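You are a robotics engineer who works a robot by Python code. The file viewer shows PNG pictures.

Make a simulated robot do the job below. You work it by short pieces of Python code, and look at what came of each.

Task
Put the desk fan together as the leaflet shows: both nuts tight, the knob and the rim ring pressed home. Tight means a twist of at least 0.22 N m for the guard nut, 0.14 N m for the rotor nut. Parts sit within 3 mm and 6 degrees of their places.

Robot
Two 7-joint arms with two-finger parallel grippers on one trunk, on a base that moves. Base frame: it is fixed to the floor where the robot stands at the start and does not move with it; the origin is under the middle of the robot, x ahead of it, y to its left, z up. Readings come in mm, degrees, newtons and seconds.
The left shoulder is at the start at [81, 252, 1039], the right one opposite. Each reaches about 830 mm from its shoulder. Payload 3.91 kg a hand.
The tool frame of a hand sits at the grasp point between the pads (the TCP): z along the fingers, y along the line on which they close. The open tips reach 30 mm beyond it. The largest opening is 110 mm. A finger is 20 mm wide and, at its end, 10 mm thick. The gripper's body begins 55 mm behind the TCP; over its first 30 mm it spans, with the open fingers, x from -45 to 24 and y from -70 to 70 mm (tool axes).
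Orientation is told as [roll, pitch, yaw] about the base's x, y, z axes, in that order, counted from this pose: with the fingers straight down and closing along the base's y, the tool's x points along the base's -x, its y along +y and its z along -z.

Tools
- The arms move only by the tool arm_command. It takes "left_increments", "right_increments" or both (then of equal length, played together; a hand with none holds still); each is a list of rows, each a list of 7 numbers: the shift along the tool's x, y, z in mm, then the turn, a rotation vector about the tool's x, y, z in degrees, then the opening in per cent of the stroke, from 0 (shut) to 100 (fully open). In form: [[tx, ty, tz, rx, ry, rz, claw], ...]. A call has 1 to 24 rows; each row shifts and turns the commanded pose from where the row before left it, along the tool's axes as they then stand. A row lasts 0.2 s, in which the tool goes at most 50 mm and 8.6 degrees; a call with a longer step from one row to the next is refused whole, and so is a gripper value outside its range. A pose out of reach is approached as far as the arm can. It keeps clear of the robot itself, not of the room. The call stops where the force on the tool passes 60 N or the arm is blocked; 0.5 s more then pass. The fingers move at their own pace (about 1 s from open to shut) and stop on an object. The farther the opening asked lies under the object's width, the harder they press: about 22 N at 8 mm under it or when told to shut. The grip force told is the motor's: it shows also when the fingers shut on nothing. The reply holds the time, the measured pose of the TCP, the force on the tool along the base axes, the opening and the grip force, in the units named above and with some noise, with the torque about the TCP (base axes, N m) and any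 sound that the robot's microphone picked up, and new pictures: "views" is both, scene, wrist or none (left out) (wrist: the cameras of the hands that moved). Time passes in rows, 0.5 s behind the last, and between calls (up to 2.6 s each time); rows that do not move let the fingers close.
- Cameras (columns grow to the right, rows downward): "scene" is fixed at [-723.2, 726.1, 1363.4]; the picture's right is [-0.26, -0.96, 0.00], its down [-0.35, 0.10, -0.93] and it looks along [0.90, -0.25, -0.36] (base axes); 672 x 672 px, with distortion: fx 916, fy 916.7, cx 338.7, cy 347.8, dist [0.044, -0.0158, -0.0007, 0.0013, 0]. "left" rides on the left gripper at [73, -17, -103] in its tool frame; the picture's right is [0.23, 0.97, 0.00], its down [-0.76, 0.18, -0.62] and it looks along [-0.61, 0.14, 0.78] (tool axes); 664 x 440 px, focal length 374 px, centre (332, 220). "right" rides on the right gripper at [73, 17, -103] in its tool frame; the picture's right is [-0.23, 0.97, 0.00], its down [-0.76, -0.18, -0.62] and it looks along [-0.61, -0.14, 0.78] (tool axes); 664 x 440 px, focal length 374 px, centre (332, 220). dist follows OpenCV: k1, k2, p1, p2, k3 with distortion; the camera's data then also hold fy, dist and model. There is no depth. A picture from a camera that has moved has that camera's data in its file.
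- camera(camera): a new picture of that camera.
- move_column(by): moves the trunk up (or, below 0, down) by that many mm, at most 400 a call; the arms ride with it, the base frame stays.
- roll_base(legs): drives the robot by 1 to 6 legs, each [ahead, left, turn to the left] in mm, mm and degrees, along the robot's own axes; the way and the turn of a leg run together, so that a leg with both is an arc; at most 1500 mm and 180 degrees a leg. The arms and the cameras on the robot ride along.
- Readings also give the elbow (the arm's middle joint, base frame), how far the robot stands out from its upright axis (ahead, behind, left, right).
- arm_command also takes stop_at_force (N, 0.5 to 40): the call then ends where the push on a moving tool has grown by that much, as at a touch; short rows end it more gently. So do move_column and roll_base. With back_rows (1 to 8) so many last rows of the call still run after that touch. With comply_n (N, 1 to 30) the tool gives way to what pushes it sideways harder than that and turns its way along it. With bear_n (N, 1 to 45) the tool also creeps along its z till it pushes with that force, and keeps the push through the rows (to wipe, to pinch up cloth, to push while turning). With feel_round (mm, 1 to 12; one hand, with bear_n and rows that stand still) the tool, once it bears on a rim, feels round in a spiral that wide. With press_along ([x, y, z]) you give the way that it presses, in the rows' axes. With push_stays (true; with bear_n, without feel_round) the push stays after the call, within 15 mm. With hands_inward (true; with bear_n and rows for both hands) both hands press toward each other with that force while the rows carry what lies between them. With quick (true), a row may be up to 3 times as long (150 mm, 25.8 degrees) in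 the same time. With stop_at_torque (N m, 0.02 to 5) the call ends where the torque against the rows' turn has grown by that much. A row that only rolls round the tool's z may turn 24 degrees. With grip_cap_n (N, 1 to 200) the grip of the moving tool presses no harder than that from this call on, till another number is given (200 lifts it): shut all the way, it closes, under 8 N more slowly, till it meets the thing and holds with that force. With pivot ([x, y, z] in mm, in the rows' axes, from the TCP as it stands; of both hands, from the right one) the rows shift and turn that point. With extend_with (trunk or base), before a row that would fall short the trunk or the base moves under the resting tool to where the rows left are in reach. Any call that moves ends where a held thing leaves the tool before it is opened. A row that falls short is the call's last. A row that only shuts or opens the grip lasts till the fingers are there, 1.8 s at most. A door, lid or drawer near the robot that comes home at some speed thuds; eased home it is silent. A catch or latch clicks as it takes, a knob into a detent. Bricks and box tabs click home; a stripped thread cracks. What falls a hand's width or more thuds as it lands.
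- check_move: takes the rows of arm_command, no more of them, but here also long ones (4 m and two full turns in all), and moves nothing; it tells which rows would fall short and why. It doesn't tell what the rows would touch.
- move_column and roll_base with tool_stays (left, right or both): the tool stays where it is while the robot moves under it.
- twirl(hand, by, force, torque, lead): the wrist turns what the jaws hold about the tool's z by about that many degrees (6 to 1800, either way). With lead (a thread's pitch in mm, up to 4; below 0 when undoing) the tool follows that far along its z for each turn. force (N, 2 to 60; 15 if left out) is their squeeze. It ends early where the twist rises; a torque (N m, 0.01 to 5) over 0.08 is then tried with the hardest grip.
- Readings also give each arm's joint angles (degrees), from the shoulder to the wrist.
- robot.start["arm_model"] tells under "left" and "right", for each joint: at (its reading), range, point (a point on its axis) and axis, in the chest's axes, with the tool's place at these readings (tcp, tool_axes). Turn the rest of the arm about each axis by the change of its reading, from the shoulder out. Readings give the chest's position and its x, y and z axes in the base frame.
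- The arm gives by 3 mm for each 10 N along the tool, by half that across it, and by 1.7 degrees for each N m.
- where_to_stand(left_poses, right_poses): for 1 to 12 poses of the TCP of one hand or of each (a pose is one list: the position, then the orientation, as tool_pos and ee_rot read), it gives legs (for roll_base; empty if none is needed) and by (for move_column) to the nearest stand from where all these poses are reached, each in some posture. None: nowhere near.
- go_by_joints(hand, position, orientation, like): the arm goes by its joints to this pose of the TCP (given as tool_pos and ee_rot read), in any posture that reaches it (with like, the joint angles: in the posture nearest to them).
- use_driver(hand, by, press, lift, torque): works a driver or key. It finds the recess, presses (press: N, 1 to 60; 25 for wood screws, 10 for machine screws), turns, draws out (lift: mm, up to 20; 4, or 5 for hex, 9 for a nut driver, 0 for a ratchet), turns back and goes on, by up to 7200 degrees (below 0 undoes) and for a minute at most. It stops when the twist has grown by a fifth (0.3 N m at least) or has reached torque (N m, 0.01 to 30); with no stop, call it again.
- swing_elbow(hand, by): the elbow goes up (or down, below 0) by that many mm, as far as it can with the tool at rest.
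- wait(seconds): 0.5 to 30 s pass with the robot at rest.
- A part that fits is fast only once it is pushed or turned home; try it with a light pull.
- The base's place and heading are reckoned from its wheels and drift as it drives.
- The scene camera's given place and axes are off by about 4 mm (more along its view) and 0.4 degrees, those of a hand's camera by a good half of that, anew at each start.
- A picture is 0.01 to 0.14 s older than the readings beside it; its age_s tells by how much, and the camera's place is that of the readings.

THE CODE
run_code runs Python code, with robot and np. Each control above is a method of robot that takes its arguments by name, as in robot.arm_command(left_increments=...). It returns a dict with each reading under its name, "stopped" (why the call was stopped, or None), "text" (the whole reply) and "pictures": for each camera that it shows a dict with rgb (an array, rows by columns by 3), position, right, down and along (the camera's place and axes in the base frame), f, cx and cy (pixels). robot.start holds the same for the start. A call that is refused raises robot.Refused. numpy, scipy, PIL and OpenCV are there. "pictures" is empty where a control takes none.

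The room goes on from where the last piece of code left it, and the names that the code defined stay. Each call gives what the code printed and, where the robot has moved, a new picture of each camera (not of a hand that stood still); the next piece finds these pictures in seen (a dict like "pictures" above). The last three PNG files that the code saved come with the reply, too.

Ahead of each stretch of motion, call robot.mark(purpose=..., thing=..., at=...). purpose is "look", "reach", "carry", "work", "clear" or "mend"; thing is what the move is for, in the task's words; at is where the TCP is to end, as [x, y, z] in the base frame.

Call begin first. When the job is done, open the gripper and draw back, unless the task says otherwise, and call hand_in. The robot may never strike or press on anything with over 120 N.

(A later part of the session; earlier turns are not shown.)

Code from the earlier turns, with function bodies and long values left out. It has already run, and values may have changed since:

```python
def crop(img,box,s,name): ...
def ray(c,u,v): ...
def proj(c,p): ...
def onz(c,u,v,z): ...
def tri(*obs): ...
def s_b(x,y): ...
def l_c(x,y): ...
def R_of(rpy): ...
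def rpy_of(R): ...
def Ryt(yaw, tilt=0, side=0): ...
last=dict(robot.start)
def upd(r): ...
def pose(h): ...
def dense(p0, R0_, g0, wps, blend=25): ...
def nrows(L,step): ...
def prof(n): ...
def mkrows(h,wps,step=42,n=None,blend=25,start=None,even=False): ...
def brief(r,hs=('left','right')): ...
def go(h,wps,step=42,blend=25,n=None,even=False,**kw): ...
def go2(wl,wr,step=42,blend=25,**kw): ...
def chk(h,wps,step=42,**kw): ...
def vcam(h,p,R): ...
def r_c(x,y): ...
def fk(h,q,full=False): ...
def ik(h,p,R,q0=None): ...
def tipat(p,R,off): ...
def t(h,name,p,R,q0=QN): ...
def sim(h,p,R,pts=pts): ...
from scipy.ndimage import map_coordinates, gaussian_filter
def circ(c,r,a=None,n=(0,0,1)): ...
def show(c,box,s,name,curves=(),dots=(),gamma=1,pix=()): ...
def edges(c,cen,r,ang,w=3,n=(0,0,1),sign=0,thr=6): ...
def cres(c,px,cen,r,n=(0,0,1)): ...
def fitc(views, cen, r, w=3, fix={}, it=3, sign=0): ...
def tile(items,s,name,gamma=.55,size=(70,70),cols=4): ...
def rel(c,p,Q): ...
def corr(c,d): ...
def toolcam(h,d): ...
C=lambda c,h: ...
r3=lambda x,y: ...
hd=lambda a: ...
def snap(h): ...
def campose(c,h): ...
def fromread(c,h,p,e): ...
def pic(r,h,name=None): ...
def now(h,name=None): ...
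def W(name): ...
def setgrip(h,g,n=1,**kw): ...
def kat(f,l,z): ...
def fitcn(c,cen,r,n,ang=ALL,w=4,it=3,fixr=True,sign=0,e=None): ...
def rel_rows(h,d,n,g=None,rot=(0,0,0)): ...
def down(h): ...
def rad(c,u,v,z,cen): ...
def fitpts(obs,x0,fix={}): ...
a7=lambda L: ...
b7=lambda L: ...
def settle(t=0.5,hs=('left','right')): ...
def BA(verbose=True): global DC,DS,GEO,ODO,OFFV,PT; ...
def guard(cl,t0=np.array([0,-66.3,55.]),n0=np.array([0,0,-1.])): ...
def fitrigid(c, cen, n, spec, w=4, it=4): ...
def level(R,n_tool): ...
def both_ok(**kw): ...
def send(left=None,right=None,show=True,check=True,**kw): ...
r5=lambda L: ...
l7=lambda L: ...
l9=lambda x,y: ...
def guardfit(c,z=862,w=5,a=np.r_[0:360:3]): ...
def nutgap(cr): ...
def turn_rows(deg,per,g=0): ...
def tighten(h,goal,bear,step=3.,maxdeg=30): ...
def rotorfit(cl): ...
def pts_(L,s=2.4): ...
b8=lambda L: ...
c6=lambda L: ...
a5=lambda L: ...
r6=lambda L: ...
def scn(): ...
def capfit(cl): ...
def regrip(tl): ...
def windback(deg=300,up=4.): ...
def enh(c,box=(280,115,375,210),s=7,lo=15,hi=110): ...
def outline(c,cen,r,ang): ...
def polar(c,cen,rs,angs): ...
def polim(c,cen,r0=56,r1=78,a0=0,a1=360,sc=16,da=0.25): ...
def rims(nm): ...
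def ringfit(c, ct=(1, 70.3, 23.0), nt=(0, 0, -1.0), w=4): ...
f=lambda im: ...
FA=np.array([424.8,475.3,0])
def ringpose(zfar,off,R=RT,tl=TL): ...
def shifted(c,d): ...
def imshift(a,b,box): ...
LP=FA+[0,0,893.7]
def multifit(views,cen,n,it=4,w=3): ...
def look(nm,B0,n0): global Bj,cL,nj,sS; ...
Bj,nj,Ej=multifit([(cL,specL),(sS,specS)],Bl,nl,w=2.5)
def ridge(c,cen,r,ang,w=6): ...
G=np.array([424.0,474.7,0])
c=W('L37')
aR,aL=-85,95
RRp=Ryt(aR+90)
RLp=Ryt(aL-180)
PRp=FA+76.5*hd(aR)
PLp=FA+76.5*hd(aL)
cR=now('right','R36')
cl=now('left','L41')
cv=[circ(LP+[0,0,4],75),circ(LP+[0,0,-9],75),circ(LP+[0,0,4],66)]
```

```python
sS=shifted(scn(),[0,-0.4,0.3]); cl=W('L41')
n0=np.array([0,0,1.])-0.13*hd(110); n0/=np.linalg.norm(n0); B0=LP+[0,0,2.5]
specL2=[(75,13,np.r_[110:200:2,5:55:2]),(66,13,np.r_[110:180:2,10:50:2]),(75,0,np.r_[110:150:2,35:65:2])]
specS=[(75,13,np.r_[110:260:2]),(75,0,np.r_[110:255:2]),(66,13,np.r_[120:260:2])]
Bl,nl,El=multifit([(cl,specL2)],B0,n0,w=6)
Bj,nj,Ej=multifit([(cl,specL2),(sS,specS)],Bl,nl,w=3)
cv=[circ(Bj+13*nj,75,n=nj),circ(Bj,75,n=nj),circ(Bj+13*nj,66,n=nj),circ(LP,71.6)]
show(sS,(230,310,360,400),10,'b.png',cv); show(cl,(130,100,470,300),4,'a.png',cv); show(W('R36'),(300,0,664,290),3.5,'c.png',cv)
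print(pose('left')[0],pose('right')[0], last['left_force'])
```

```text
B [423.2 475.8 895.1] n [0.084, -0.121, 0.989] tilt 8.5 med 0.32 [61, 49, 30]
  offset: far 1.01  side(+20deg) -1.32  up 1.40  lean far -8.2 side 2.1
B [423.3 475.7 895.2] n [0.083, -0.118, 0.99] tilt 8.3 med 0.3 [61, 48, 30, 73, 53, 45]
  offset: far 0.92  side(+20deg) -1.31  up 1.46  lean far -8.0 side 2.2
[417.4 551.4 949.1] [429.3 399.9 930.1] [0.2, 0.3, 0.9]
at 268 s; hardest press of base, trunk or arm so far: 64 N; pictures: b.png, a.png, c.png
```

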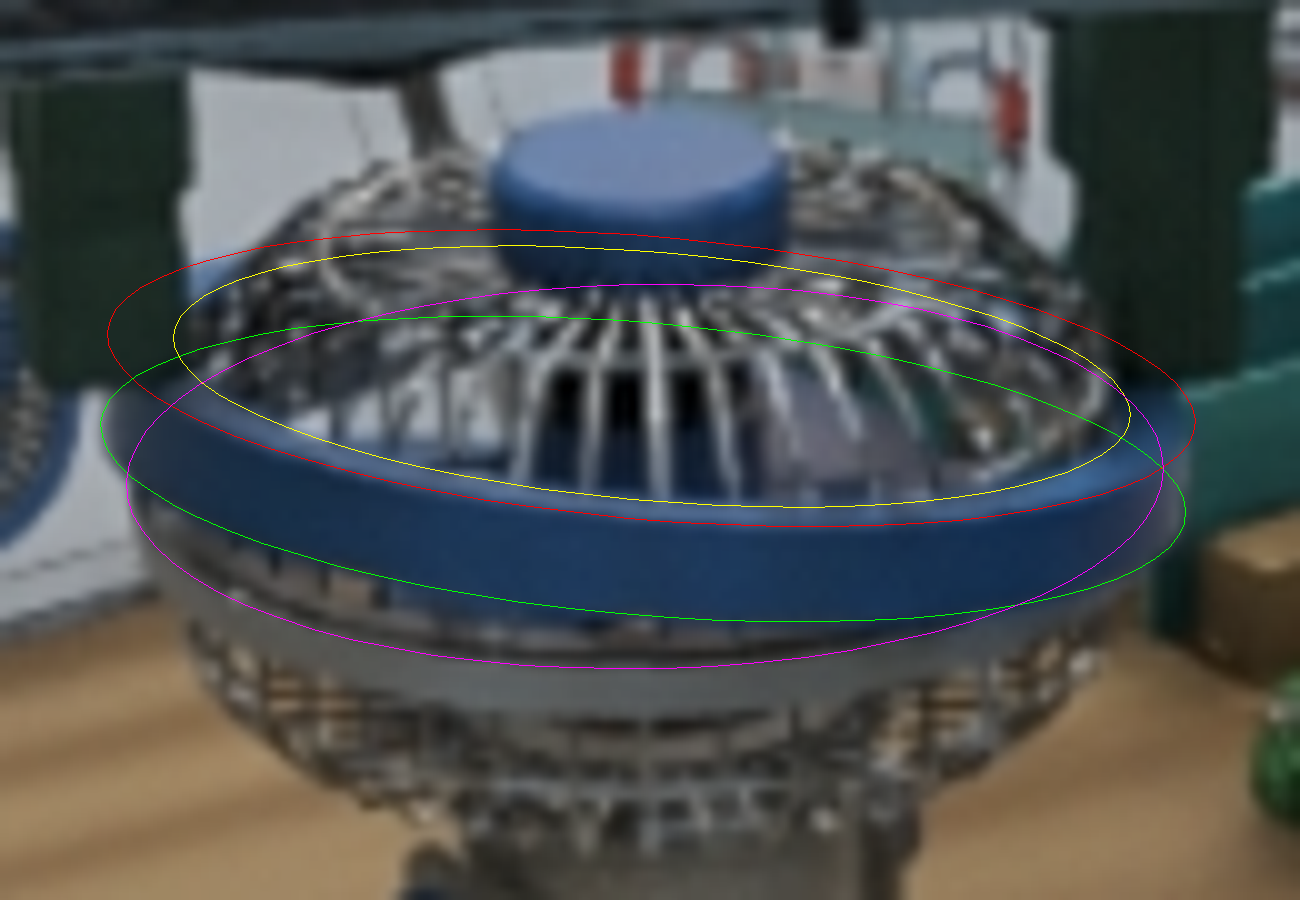

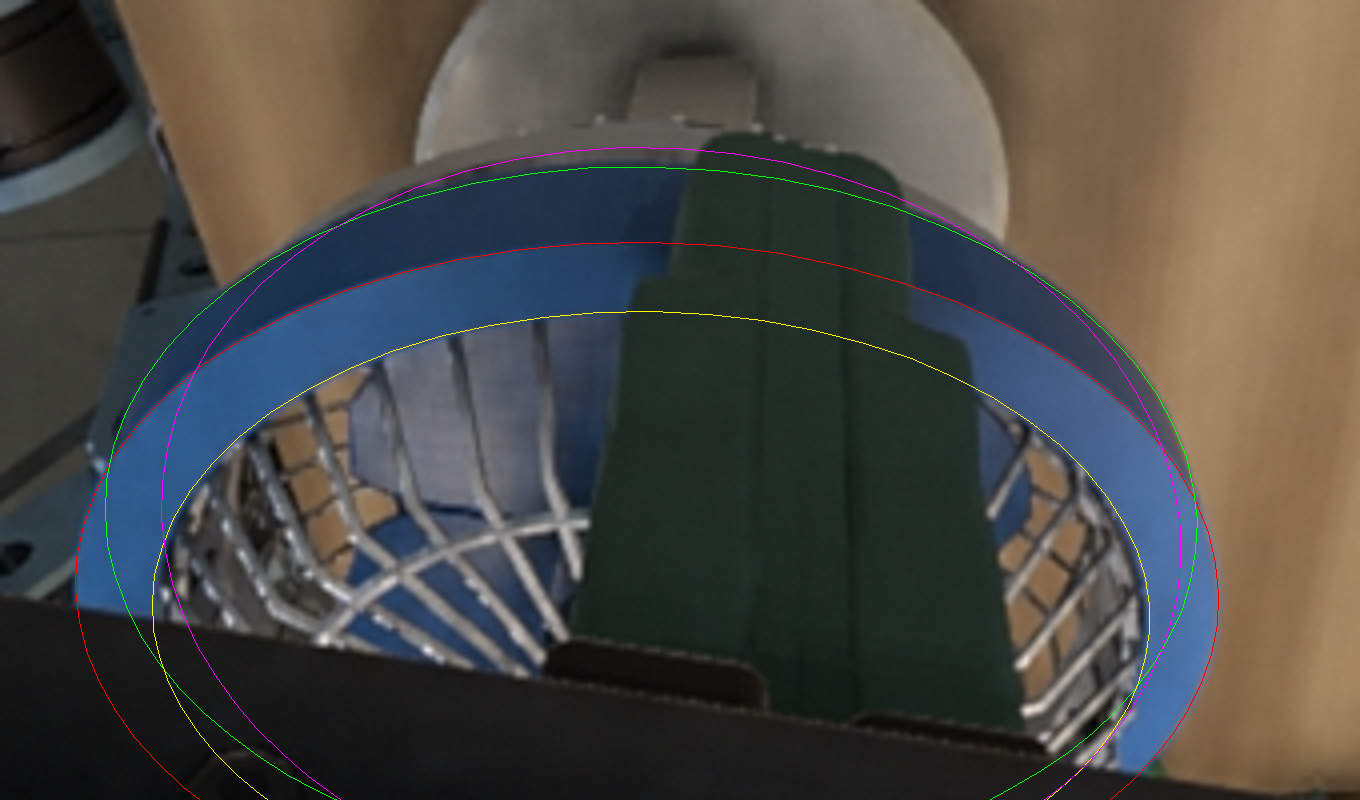

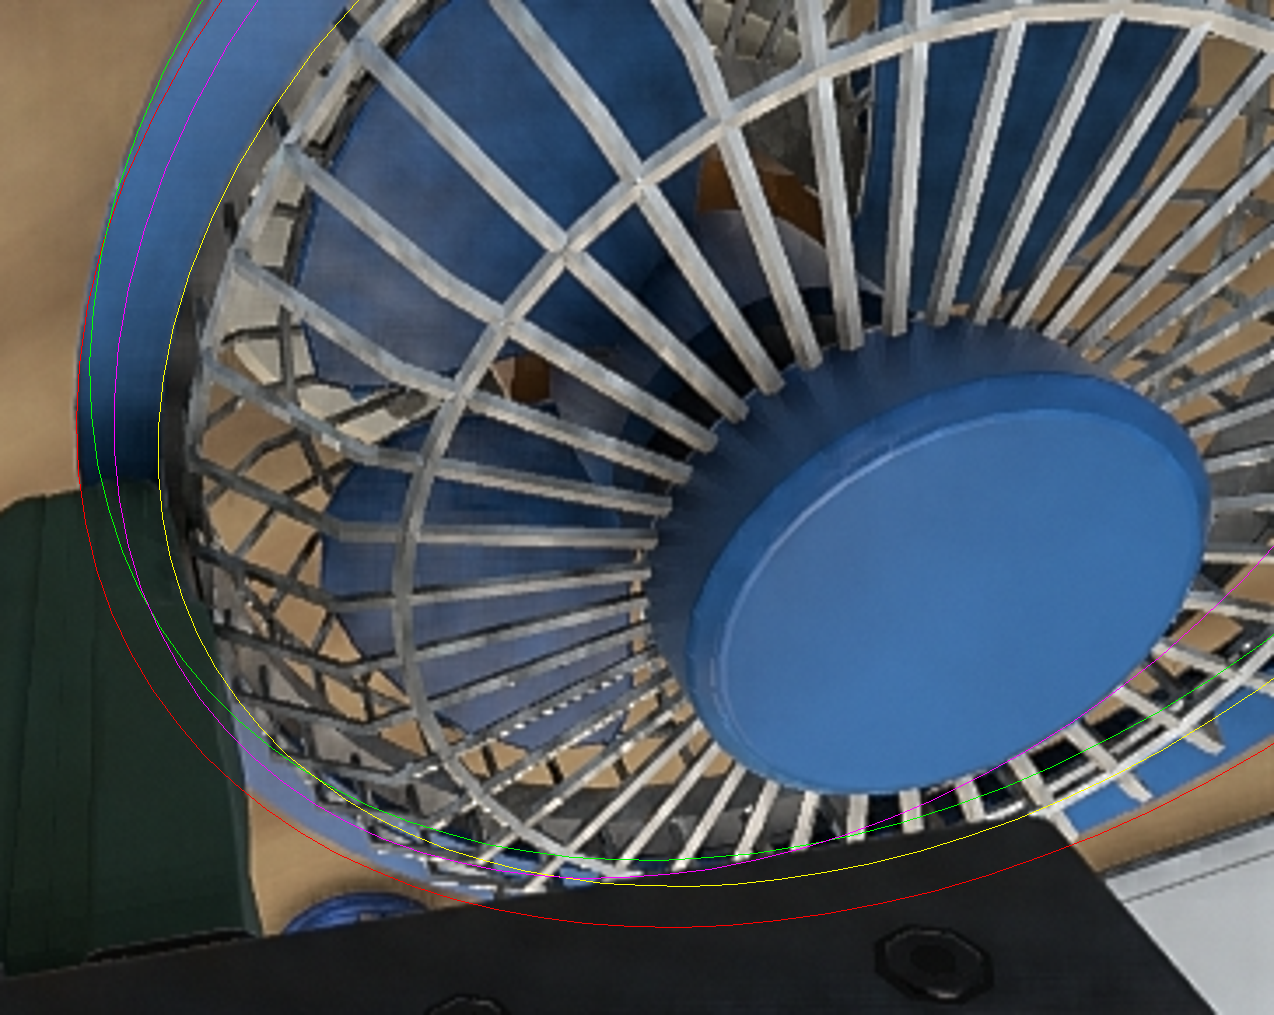

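```python
pl=pose('left')[0]; pr=pose('right')[0]; zm=(pl[2]+pr[2])/2-0.3
r=send(left=rel_rows('left',[0.5,0,zm-pl[2]],5,g=0),right=rel_rows('right',[0.5,0,zm-pr[2]],5,g=0),stop_at_force=8,views='wrist')
def ringlook(k,B0,n0,w=5):
    global Bj,nj,sS
    sS=shifted(scn(),[0,-0.4,0.3]); cl=now('left','L%d'%k); cR=now('right','R%d'%k)
    Bl,nl,El=multifit([(cl,specL2)],B0,n0,w=w)
    Bj,nj,Ej=multifit([(cl,specL2),(sS,specS)],Bl,nl,w=3)
    cv=[circ(Bj+13*nj,75,n=nj),circ(Bj,75,n=nj),circ(Bj+13*nj,66,n=nj)]
    show(sS,(230,310,360,400),10,'b.png'); show(cl,(130,100,470,300),4,'a.png',cv); show(cR,(300,0,664,290),3.5,'c.png',cv)
n0=np.array([0.05,0,1.]); ringlook(42,LP+[-.5,0,1.3],n0/np.linalg.norm(n0))
```

```text
t 269.7 stopped: stopped in row 5 (left hand): the force on the tool changed by as much as was asked; the commanded pose now lies on the row's line, as far along as the tool got
  left pos [419.4, 551.6, 944.4] rot [-0.4, 0.1, -84.9] F [0.2, -0.1, 0.1] T [0.02, 0.0, 0.0] w 0.0 gf 14.9 
     q [106.5, 51.5, -77.9, 113.6, 85.9, -96.6, -51.4] elbow [148.4, 698.3, 1102.6]
  right pos [431.4, 401.9, 938.9] rot [0.0, -0.1, 5.0] F [-0.1, -0.9, 0.1] T [-0.02, 0.02, 0.02] w 0.0 gf 16.2 
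     q [118.9, -2.7, -93.7, 91.4, 92.0, -86.2, 116.7] elbow [564.5, 123.1, 1148.2]
  >> left joints allow a turn about the tool's z of: [120.0, -220.0] | right joints allow a turn about the tool's z of: [60.0, -280.0] | hardest press of base, trunk or arm so far: 64 N | stops so far: 1 | stopped in row 5 (left hand): the force on the tool changed by as much as was asked; the commanded pose now lies on the row's line, as far along as the tool got
B [424.2 474.8 882.4] n [0.087, -0.163, 0.983] tilt 10.6 med 0.36 [28, 43, 31]
  offset: far -0.28  side(+20deg) -0.78  up -11.28  lean far -10.5 side 1.5
B [424.1 475.2 882.3] n [0.093, -0.17, 0.981] tilt 11.2 med 0.44 [28, 41, 32, 41, 39, 39]
  offset: far 0.12  side(+20deg) -0.71  up -11.42  lean far -11.0 side 1.7
at 270 s; hardest press of base, trunk or arm so far: 64 N; pictures: scene, right, left, b.png, a.png, c.png
```

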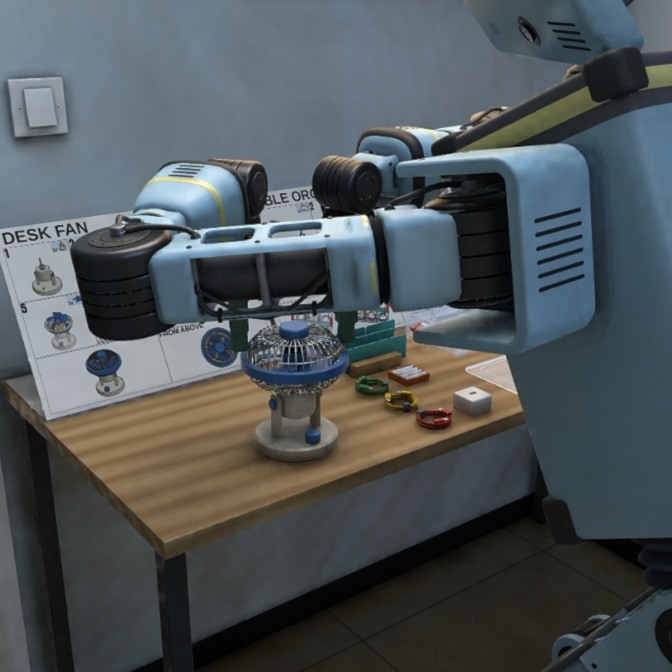

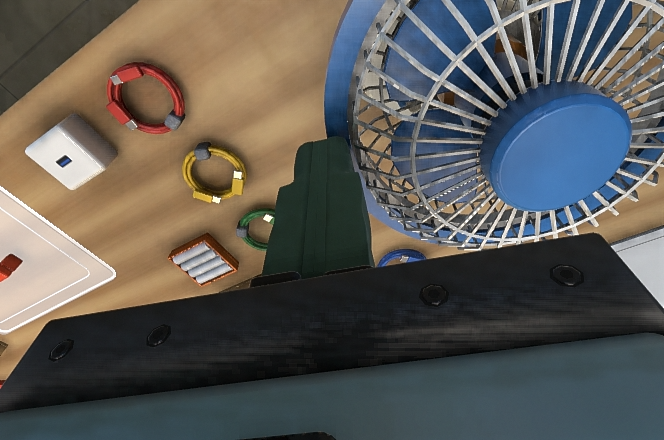

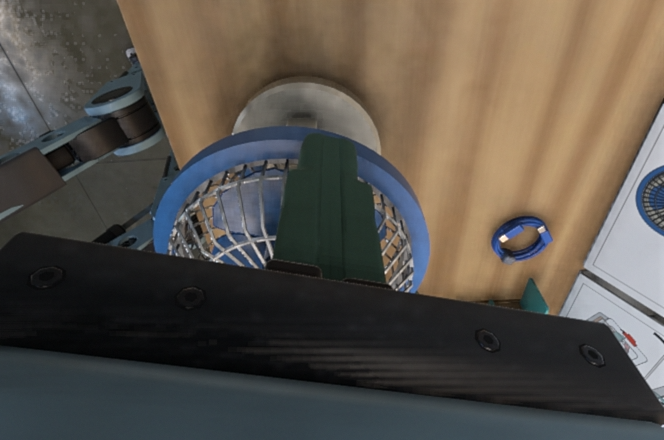

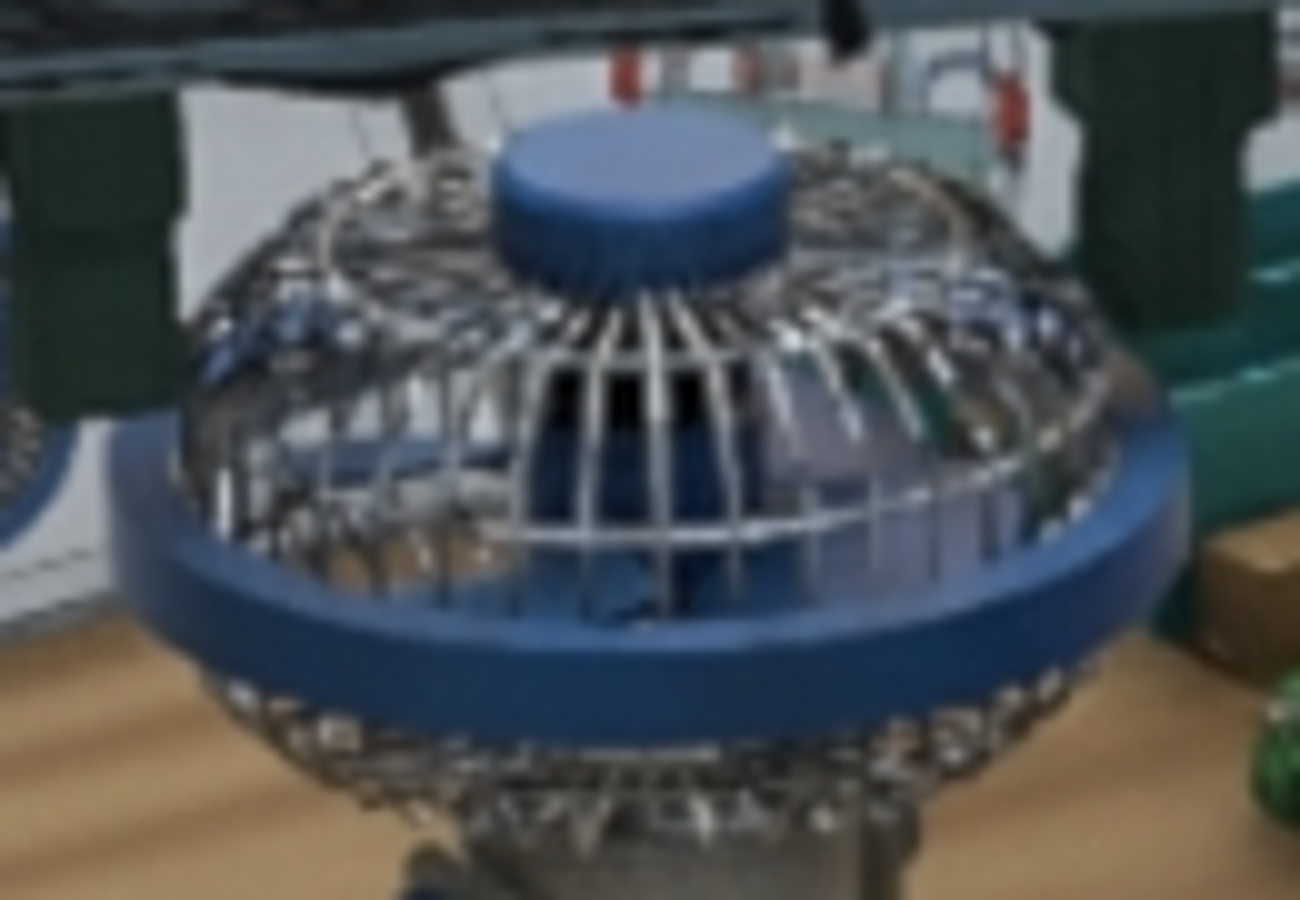

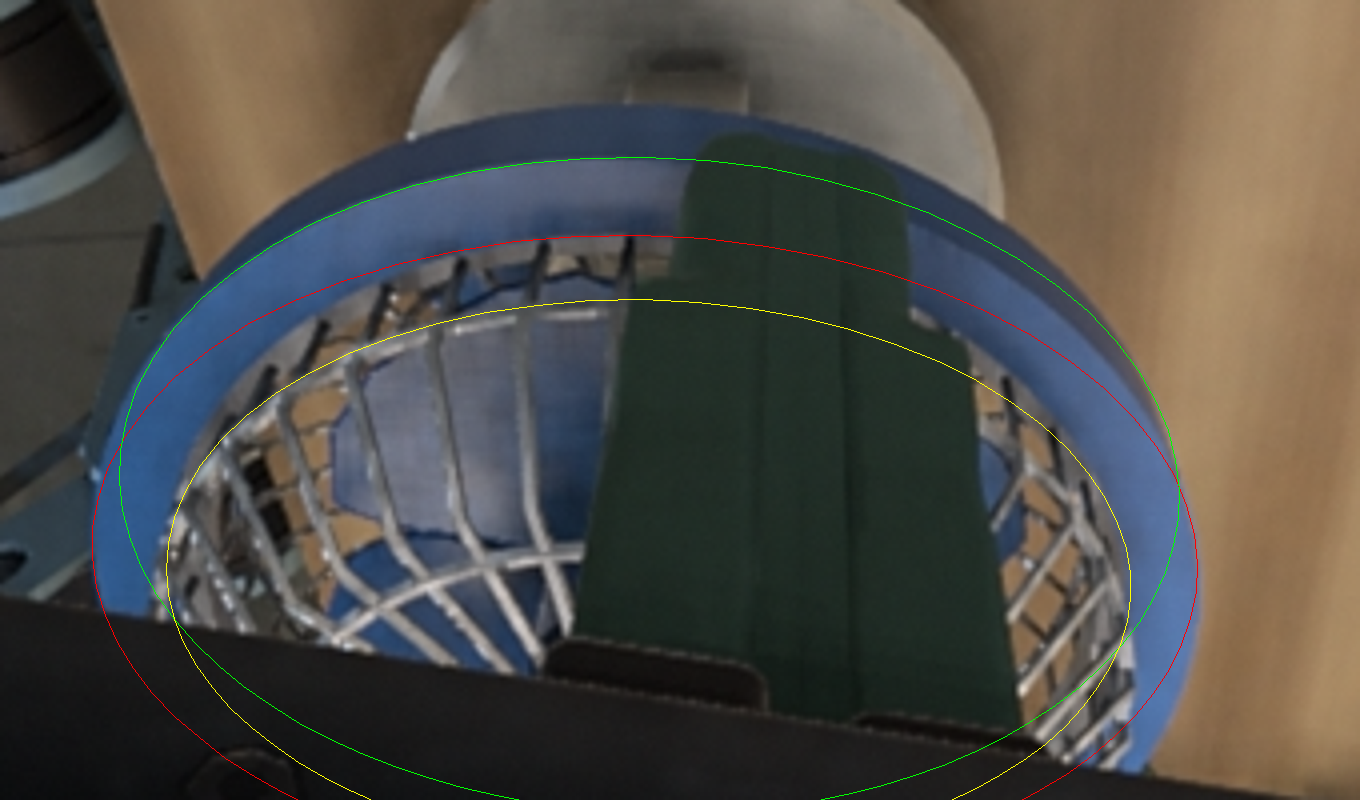

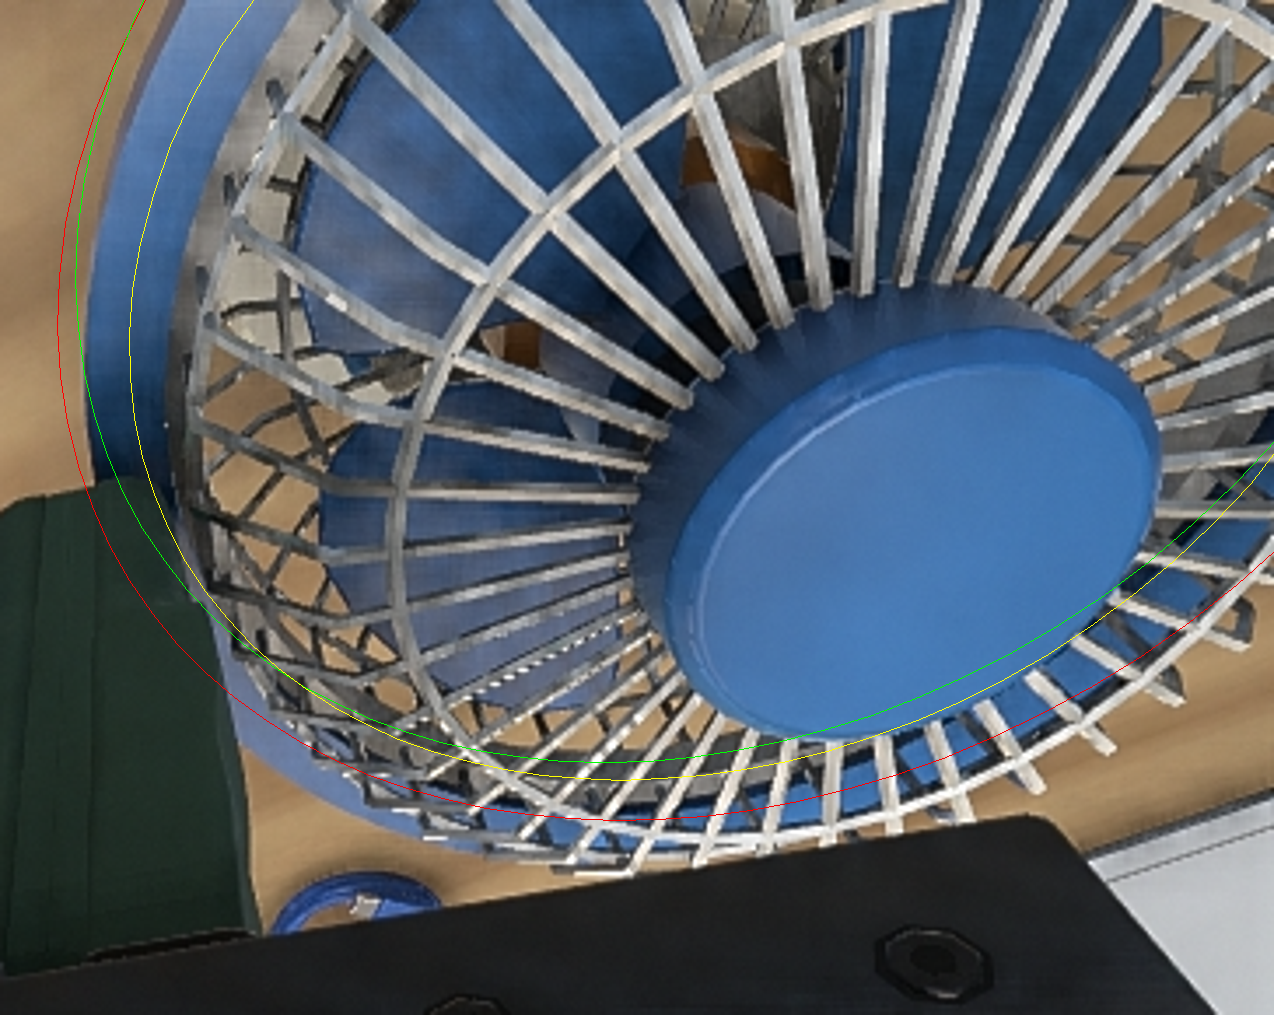

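```python
ringlook(42,LP+[-.5,0,-7],np.array([0,0,1.]),w=4)
print(r['text'])
print(pose('left')[0],pose('right')[0])
for h in ('left','right'):
    p=pose(h)[0]; print(h,'radius',np.linalg.norm(p[:2]-Bj[:2]),'tip over ring top',p[2]-30-(Bj[2]+13))
```

```text
B [424.3 474.3 885.2] n [-0.001, 0.001, 1.0] tilt 0.1 med 0.26 [65, 42, 35]
  offset: far -0.76  side(+20deg) -0.83  up -8.46  lean far 0.1 side -0.0
B [424.4 474.1 885.1] n [-0.005, 0.007, 1.0] tilt 0.5 med 0.28 [65, 45, 35, 74, 67, 51]
  offset: far -0.99  side(+20deg) -0.81  up -8.64  lean far 0.5 side -0.1
clock: 269.7
left_tool_pos: [419.4, 551.6, 944.4]
left_ee_rot: [-0.4, 0.1, -84.9]
left_force: [0.2, -0.1, 0.1]
left_ft_torque: [0.02, 0.0, 0.0]
left_gripper_width: 0.0
left_grip_force: 14.9
left_joint angles: [106.5, 51.5, -77.9, 113.6, 85.9, -96.6, -51.4]
left_elbow: [148.4, 698.3, 1102.6]
right_tool_pos: [431.4, 401.9, 938.9]
right_ee_rot: [0.0, -0.1, 5.0]
right_force: [-0.1, -0.9, 0.1]
right_ft_torque: [-0.02, 0.02, 0.02]
right_gripper_width: 0.0
right_grip_force: 16.2
right_joint angles: [118.9, -2.7, -93.7, 91.4, 92.0, -86.2, 116.7]
right_elbow: [564.5, 123.1, 1148.2]
left joints allow a turn about the tool's z of: [120.0, -220.0]
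right joints allow a turn about the tool's z of: [60.0, -280.0]
trunk travel left (down, up): [-400.0, 114.0]
robot x, y, heading: [122.0, 124.8, 27.6]
stands out: [525.0, 291.0, 565.0, 309.0]
chest position: [161.6, 145.1, 1145.6]
chest axes: [[0.7905, 0.4153, -0.4502], [-0.465, 0.8853, 0.0], [0.3986, 0.2094, 0.8929]]
hardest press of base, trunk or arm so far: 64 N
stops so far: 1
stopped in row 5 (left hand): the force on the tool changed by as much as was asked; the commanded pose now lies on the row's line, as far along as the tool got
[419.4 551.6 944.4] [431.4 401.9 938.9]
left radius 77.66451265308068 tip over ring top 16.343983904469724
right radius 72.53584607965803 tip over ring top 10.843983904469724
at 270 s; hardest press of base, trunk or arm so far: 64 N; pictures: b.png, a.png, c.png
```

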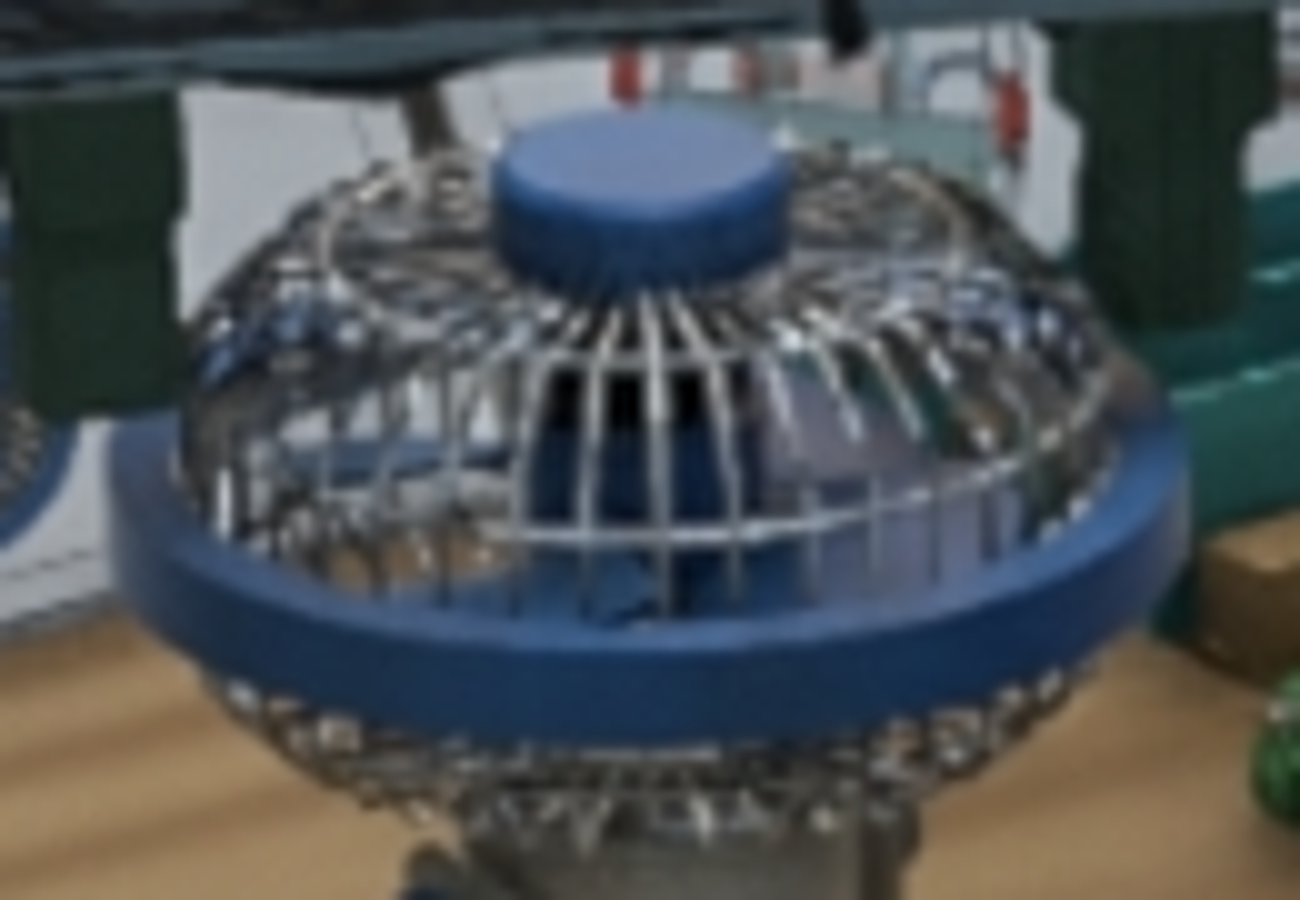

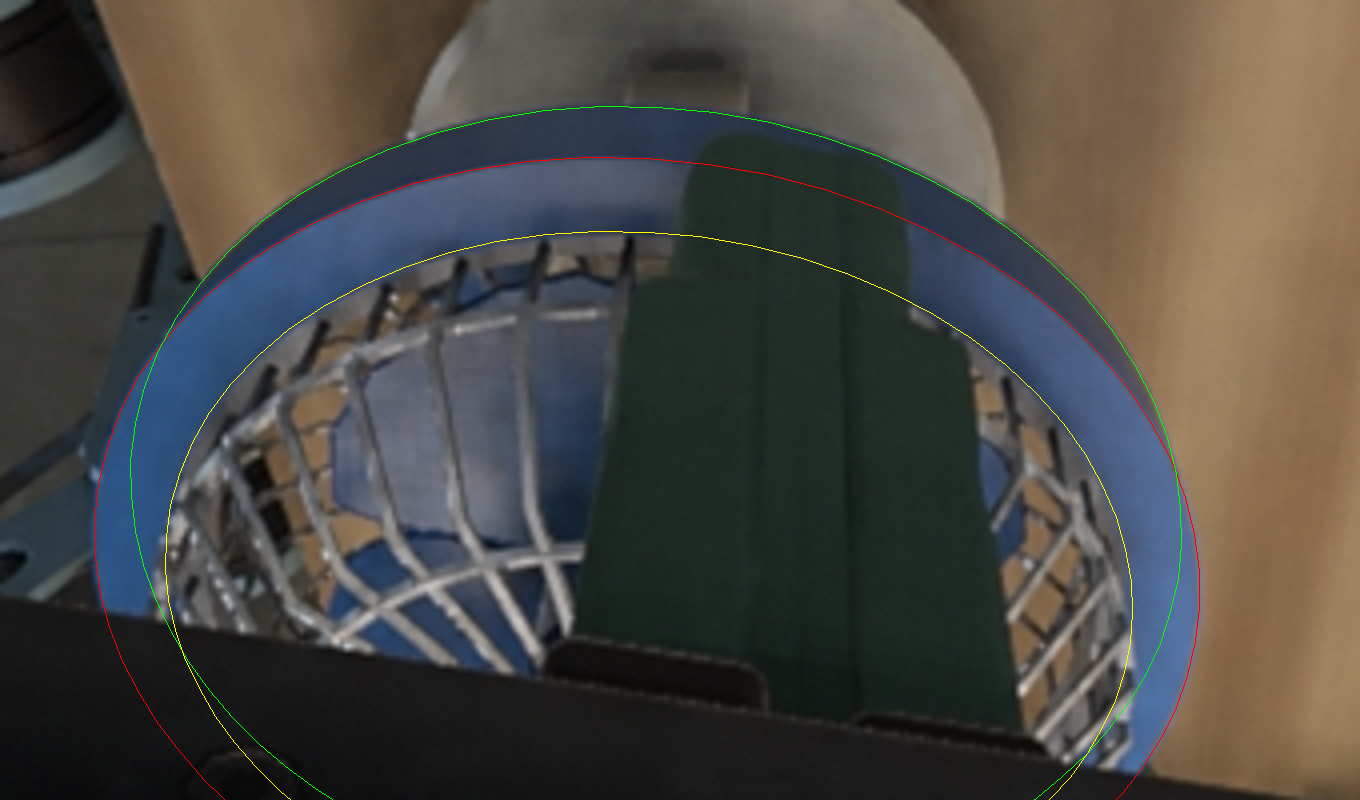

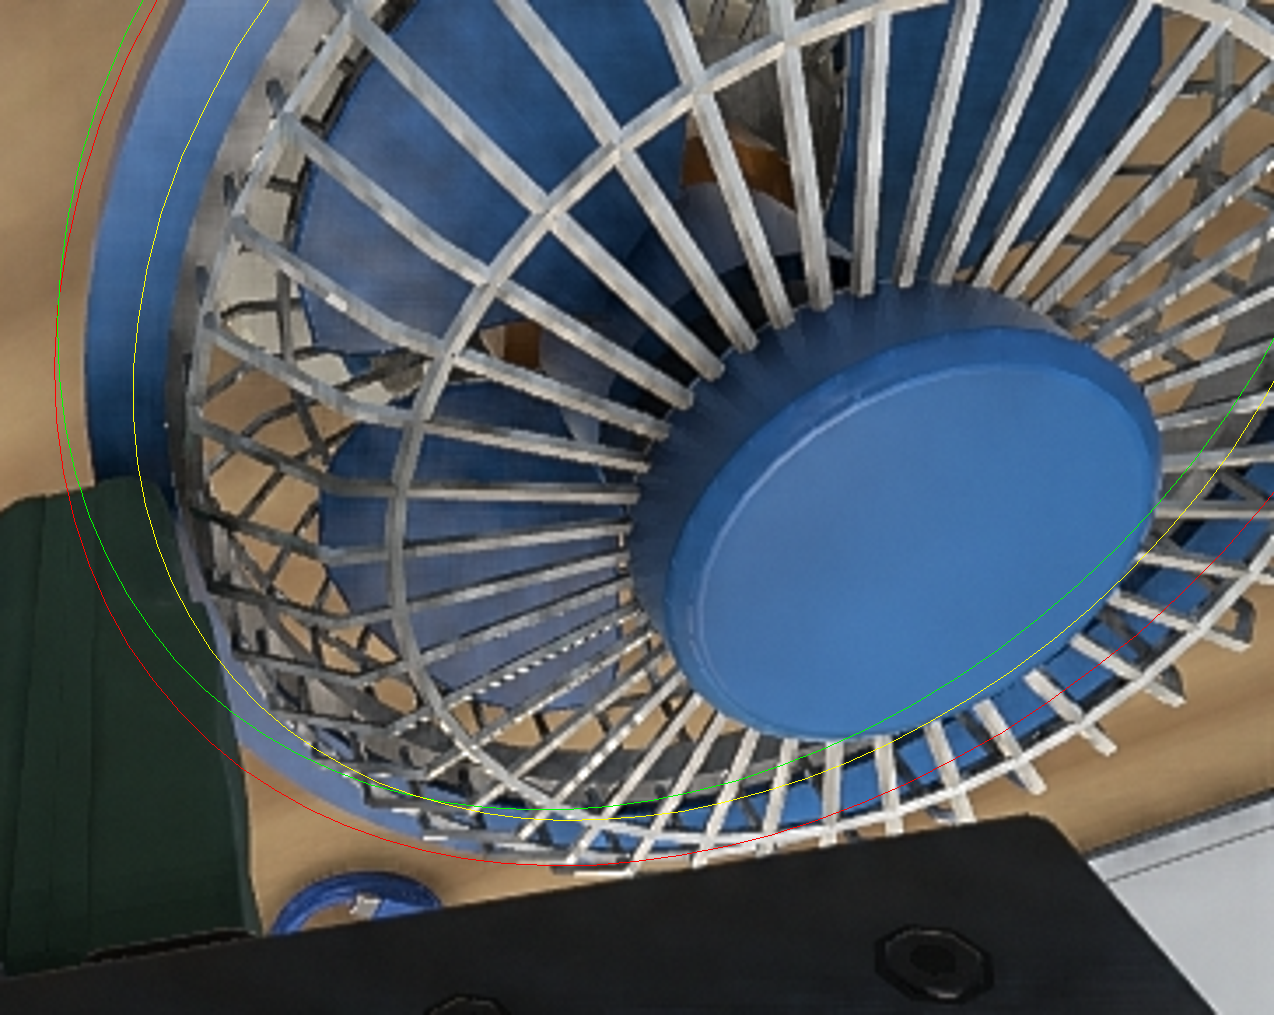

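```python
robot.mark(purpose='work',thing='rim ring',at=(PLp+[0,0,927]).round(1).tolist())
r=send(left=rel_rows('left',[0,-1,-14],4,g=0),right=rel_rows('right',[0,0.5,-8.5],4,g=0))
r=send(left=[[0,0,0,0,0,0,0]]*8,right=[[0,0,0,0,0,0,0]]*8,bear_n=12,views='wrist')
print(r['text'])
ringlook(43,Bj,nj,w=3)
```

```text
t 270.7 stopped: None
  left pos [418.5, 549.4, 929.5] rot [-0.4, 0.1, -84.9] F [-0.6, -0.5, -0.1] T [-0.01, -0.02, 0.01] w 0.0 gf 14.8 
     q [105.0, 51.4, -78.5, 113.8, 84.3, -95.3, -51.2] elbow [148.0, 694.2, 1096.9]
  right pos [431.0, 399.6, 928.6] rot [0.0, 0.0, 4.9] F [0.9, 1.0, 0.5] T [0.02, 0.01, 0.02] w 0.0 gf 16.3 
     q [118.1, -2.7, -94.3, 91.3, 91.2, -85.6, 116.7] elbow [566.0, 123.3, 1142.0]
  >> left joints allow a turn about the tool's z of: [120.0, -220.0] | right joints allow a turn about the tool's z of: [60.0, -280.0] | hardest press of base, trunk or arm so far: 64 N | stops so far: 1
t 272.5 stopped: None
  left pos [419.2, 549.5, 929.1] rot [0.0, 0.2, -84.9] F [-0.8, 2.2, 11.6] T [-0.02, 0.04, -0.03] w 0.0 gf 14.8 
     q [104.7, 51.5, -78.4, 113.7, 83.9, -95.0, -51.3] elbow [148.6, 693.8, 1096.4]
  right pos [431.5, 398.8, 928.5] rot [0.3, -0.1, 4.9] F [1.3, -0.6, 13.5] T [0.05, -0.04, 0.0] w 0.0 gf 16.1 
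     q [117.9, -2.7, -94.3, 91.4, 90.8, -85.4, 116.8] elbow [567.7, 123.2, 1141.7]
  >> left joints allow a turn about the tool's z of: [120.0, -220.0] | right joints allow a turn about the tool's z of: [50.0, -280.0] | heard: snap | hardest press of base, trunk or arm so far: 64 N | stops so far: 1
clock: 272.5
left_tool_pos: [419.2, 549.5, 929.1]
left_ee_rot: [0.0, 0.2, -84.9]
left_force: [-0.8, 2.2, 11.6]
left_mean force: [-1.01, 1.39, 11.52]
left_ft_torque: [-0.02, 0.04, -0.03]
left_gripper_width: 0.0
left_grip_force: 14.8
left_joint angles: [104.7, 51.5, -78.4, 113.7, 83.9, -95.0, -51.3]
left_elbow: [148.6, 693.8, 1096.4]
right_tool_pos: [431.5, 398.8, 928.5]
right_ee_rot: [0.3, -0.1, 4.9]
right_force: [1.3, -0.6, 13.5]
right_mean force: [1.16, -0.64, 10.93]
right_ft_torque: [0.05, -0.04, 0.0]
right_gripper_width: 0.0
right_grip_force: 16.1
right_joint angles: [117.9, -2.7, -94.3, 91.4, 90.8, -85.4, 116.8]
right_elbow: [567.7, 123.2, 1141.7]
left joints allow a turn about the tool's z of: [120.0, -220.0]
right joints allow a turn about the tool's z of: [50.0, -280.0]
trunk travel left (down, up): [-400.0, 114.0]
robot x, y, heading: [122.0, 124.9, 27.6]
stands out: [524.0, 292.0, 564.0, 310.0]
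chest position: [161.6, 143.4, 1146.4]
chest axes: [[0.7909, 0.4157, -0.4491], [-0.4651, 0.8853, 0.0004], [0.3977, 0.2085, 0.8935]]
heard: snap
hardest press of base, trunk or arm so far: 64 N
stops so far: 1
B [424.3 474.2 885. ] n [-0.004, -0.001, 1.0] tilt 0.2 med 0.35 [57, 46, 35]
  offset: far -0.87  side(+20deg) -0.87  up -8.71  lean far -0.0 side -0.2
B [424.3 474.  885.1] n [-0.005, 0.007, 1.0] tilt 0.5 med 0.31 [57, 47, 35, 70, 68, 52]
  offset: far -1.05  side(+20deg) -0.88  up -8.63  lean far 0.5 side -0.1
at 273 s; hardest press of base, trunk or arm so far: 64 N; pictures: scene, right, left, b.png, a.png, c.png
```

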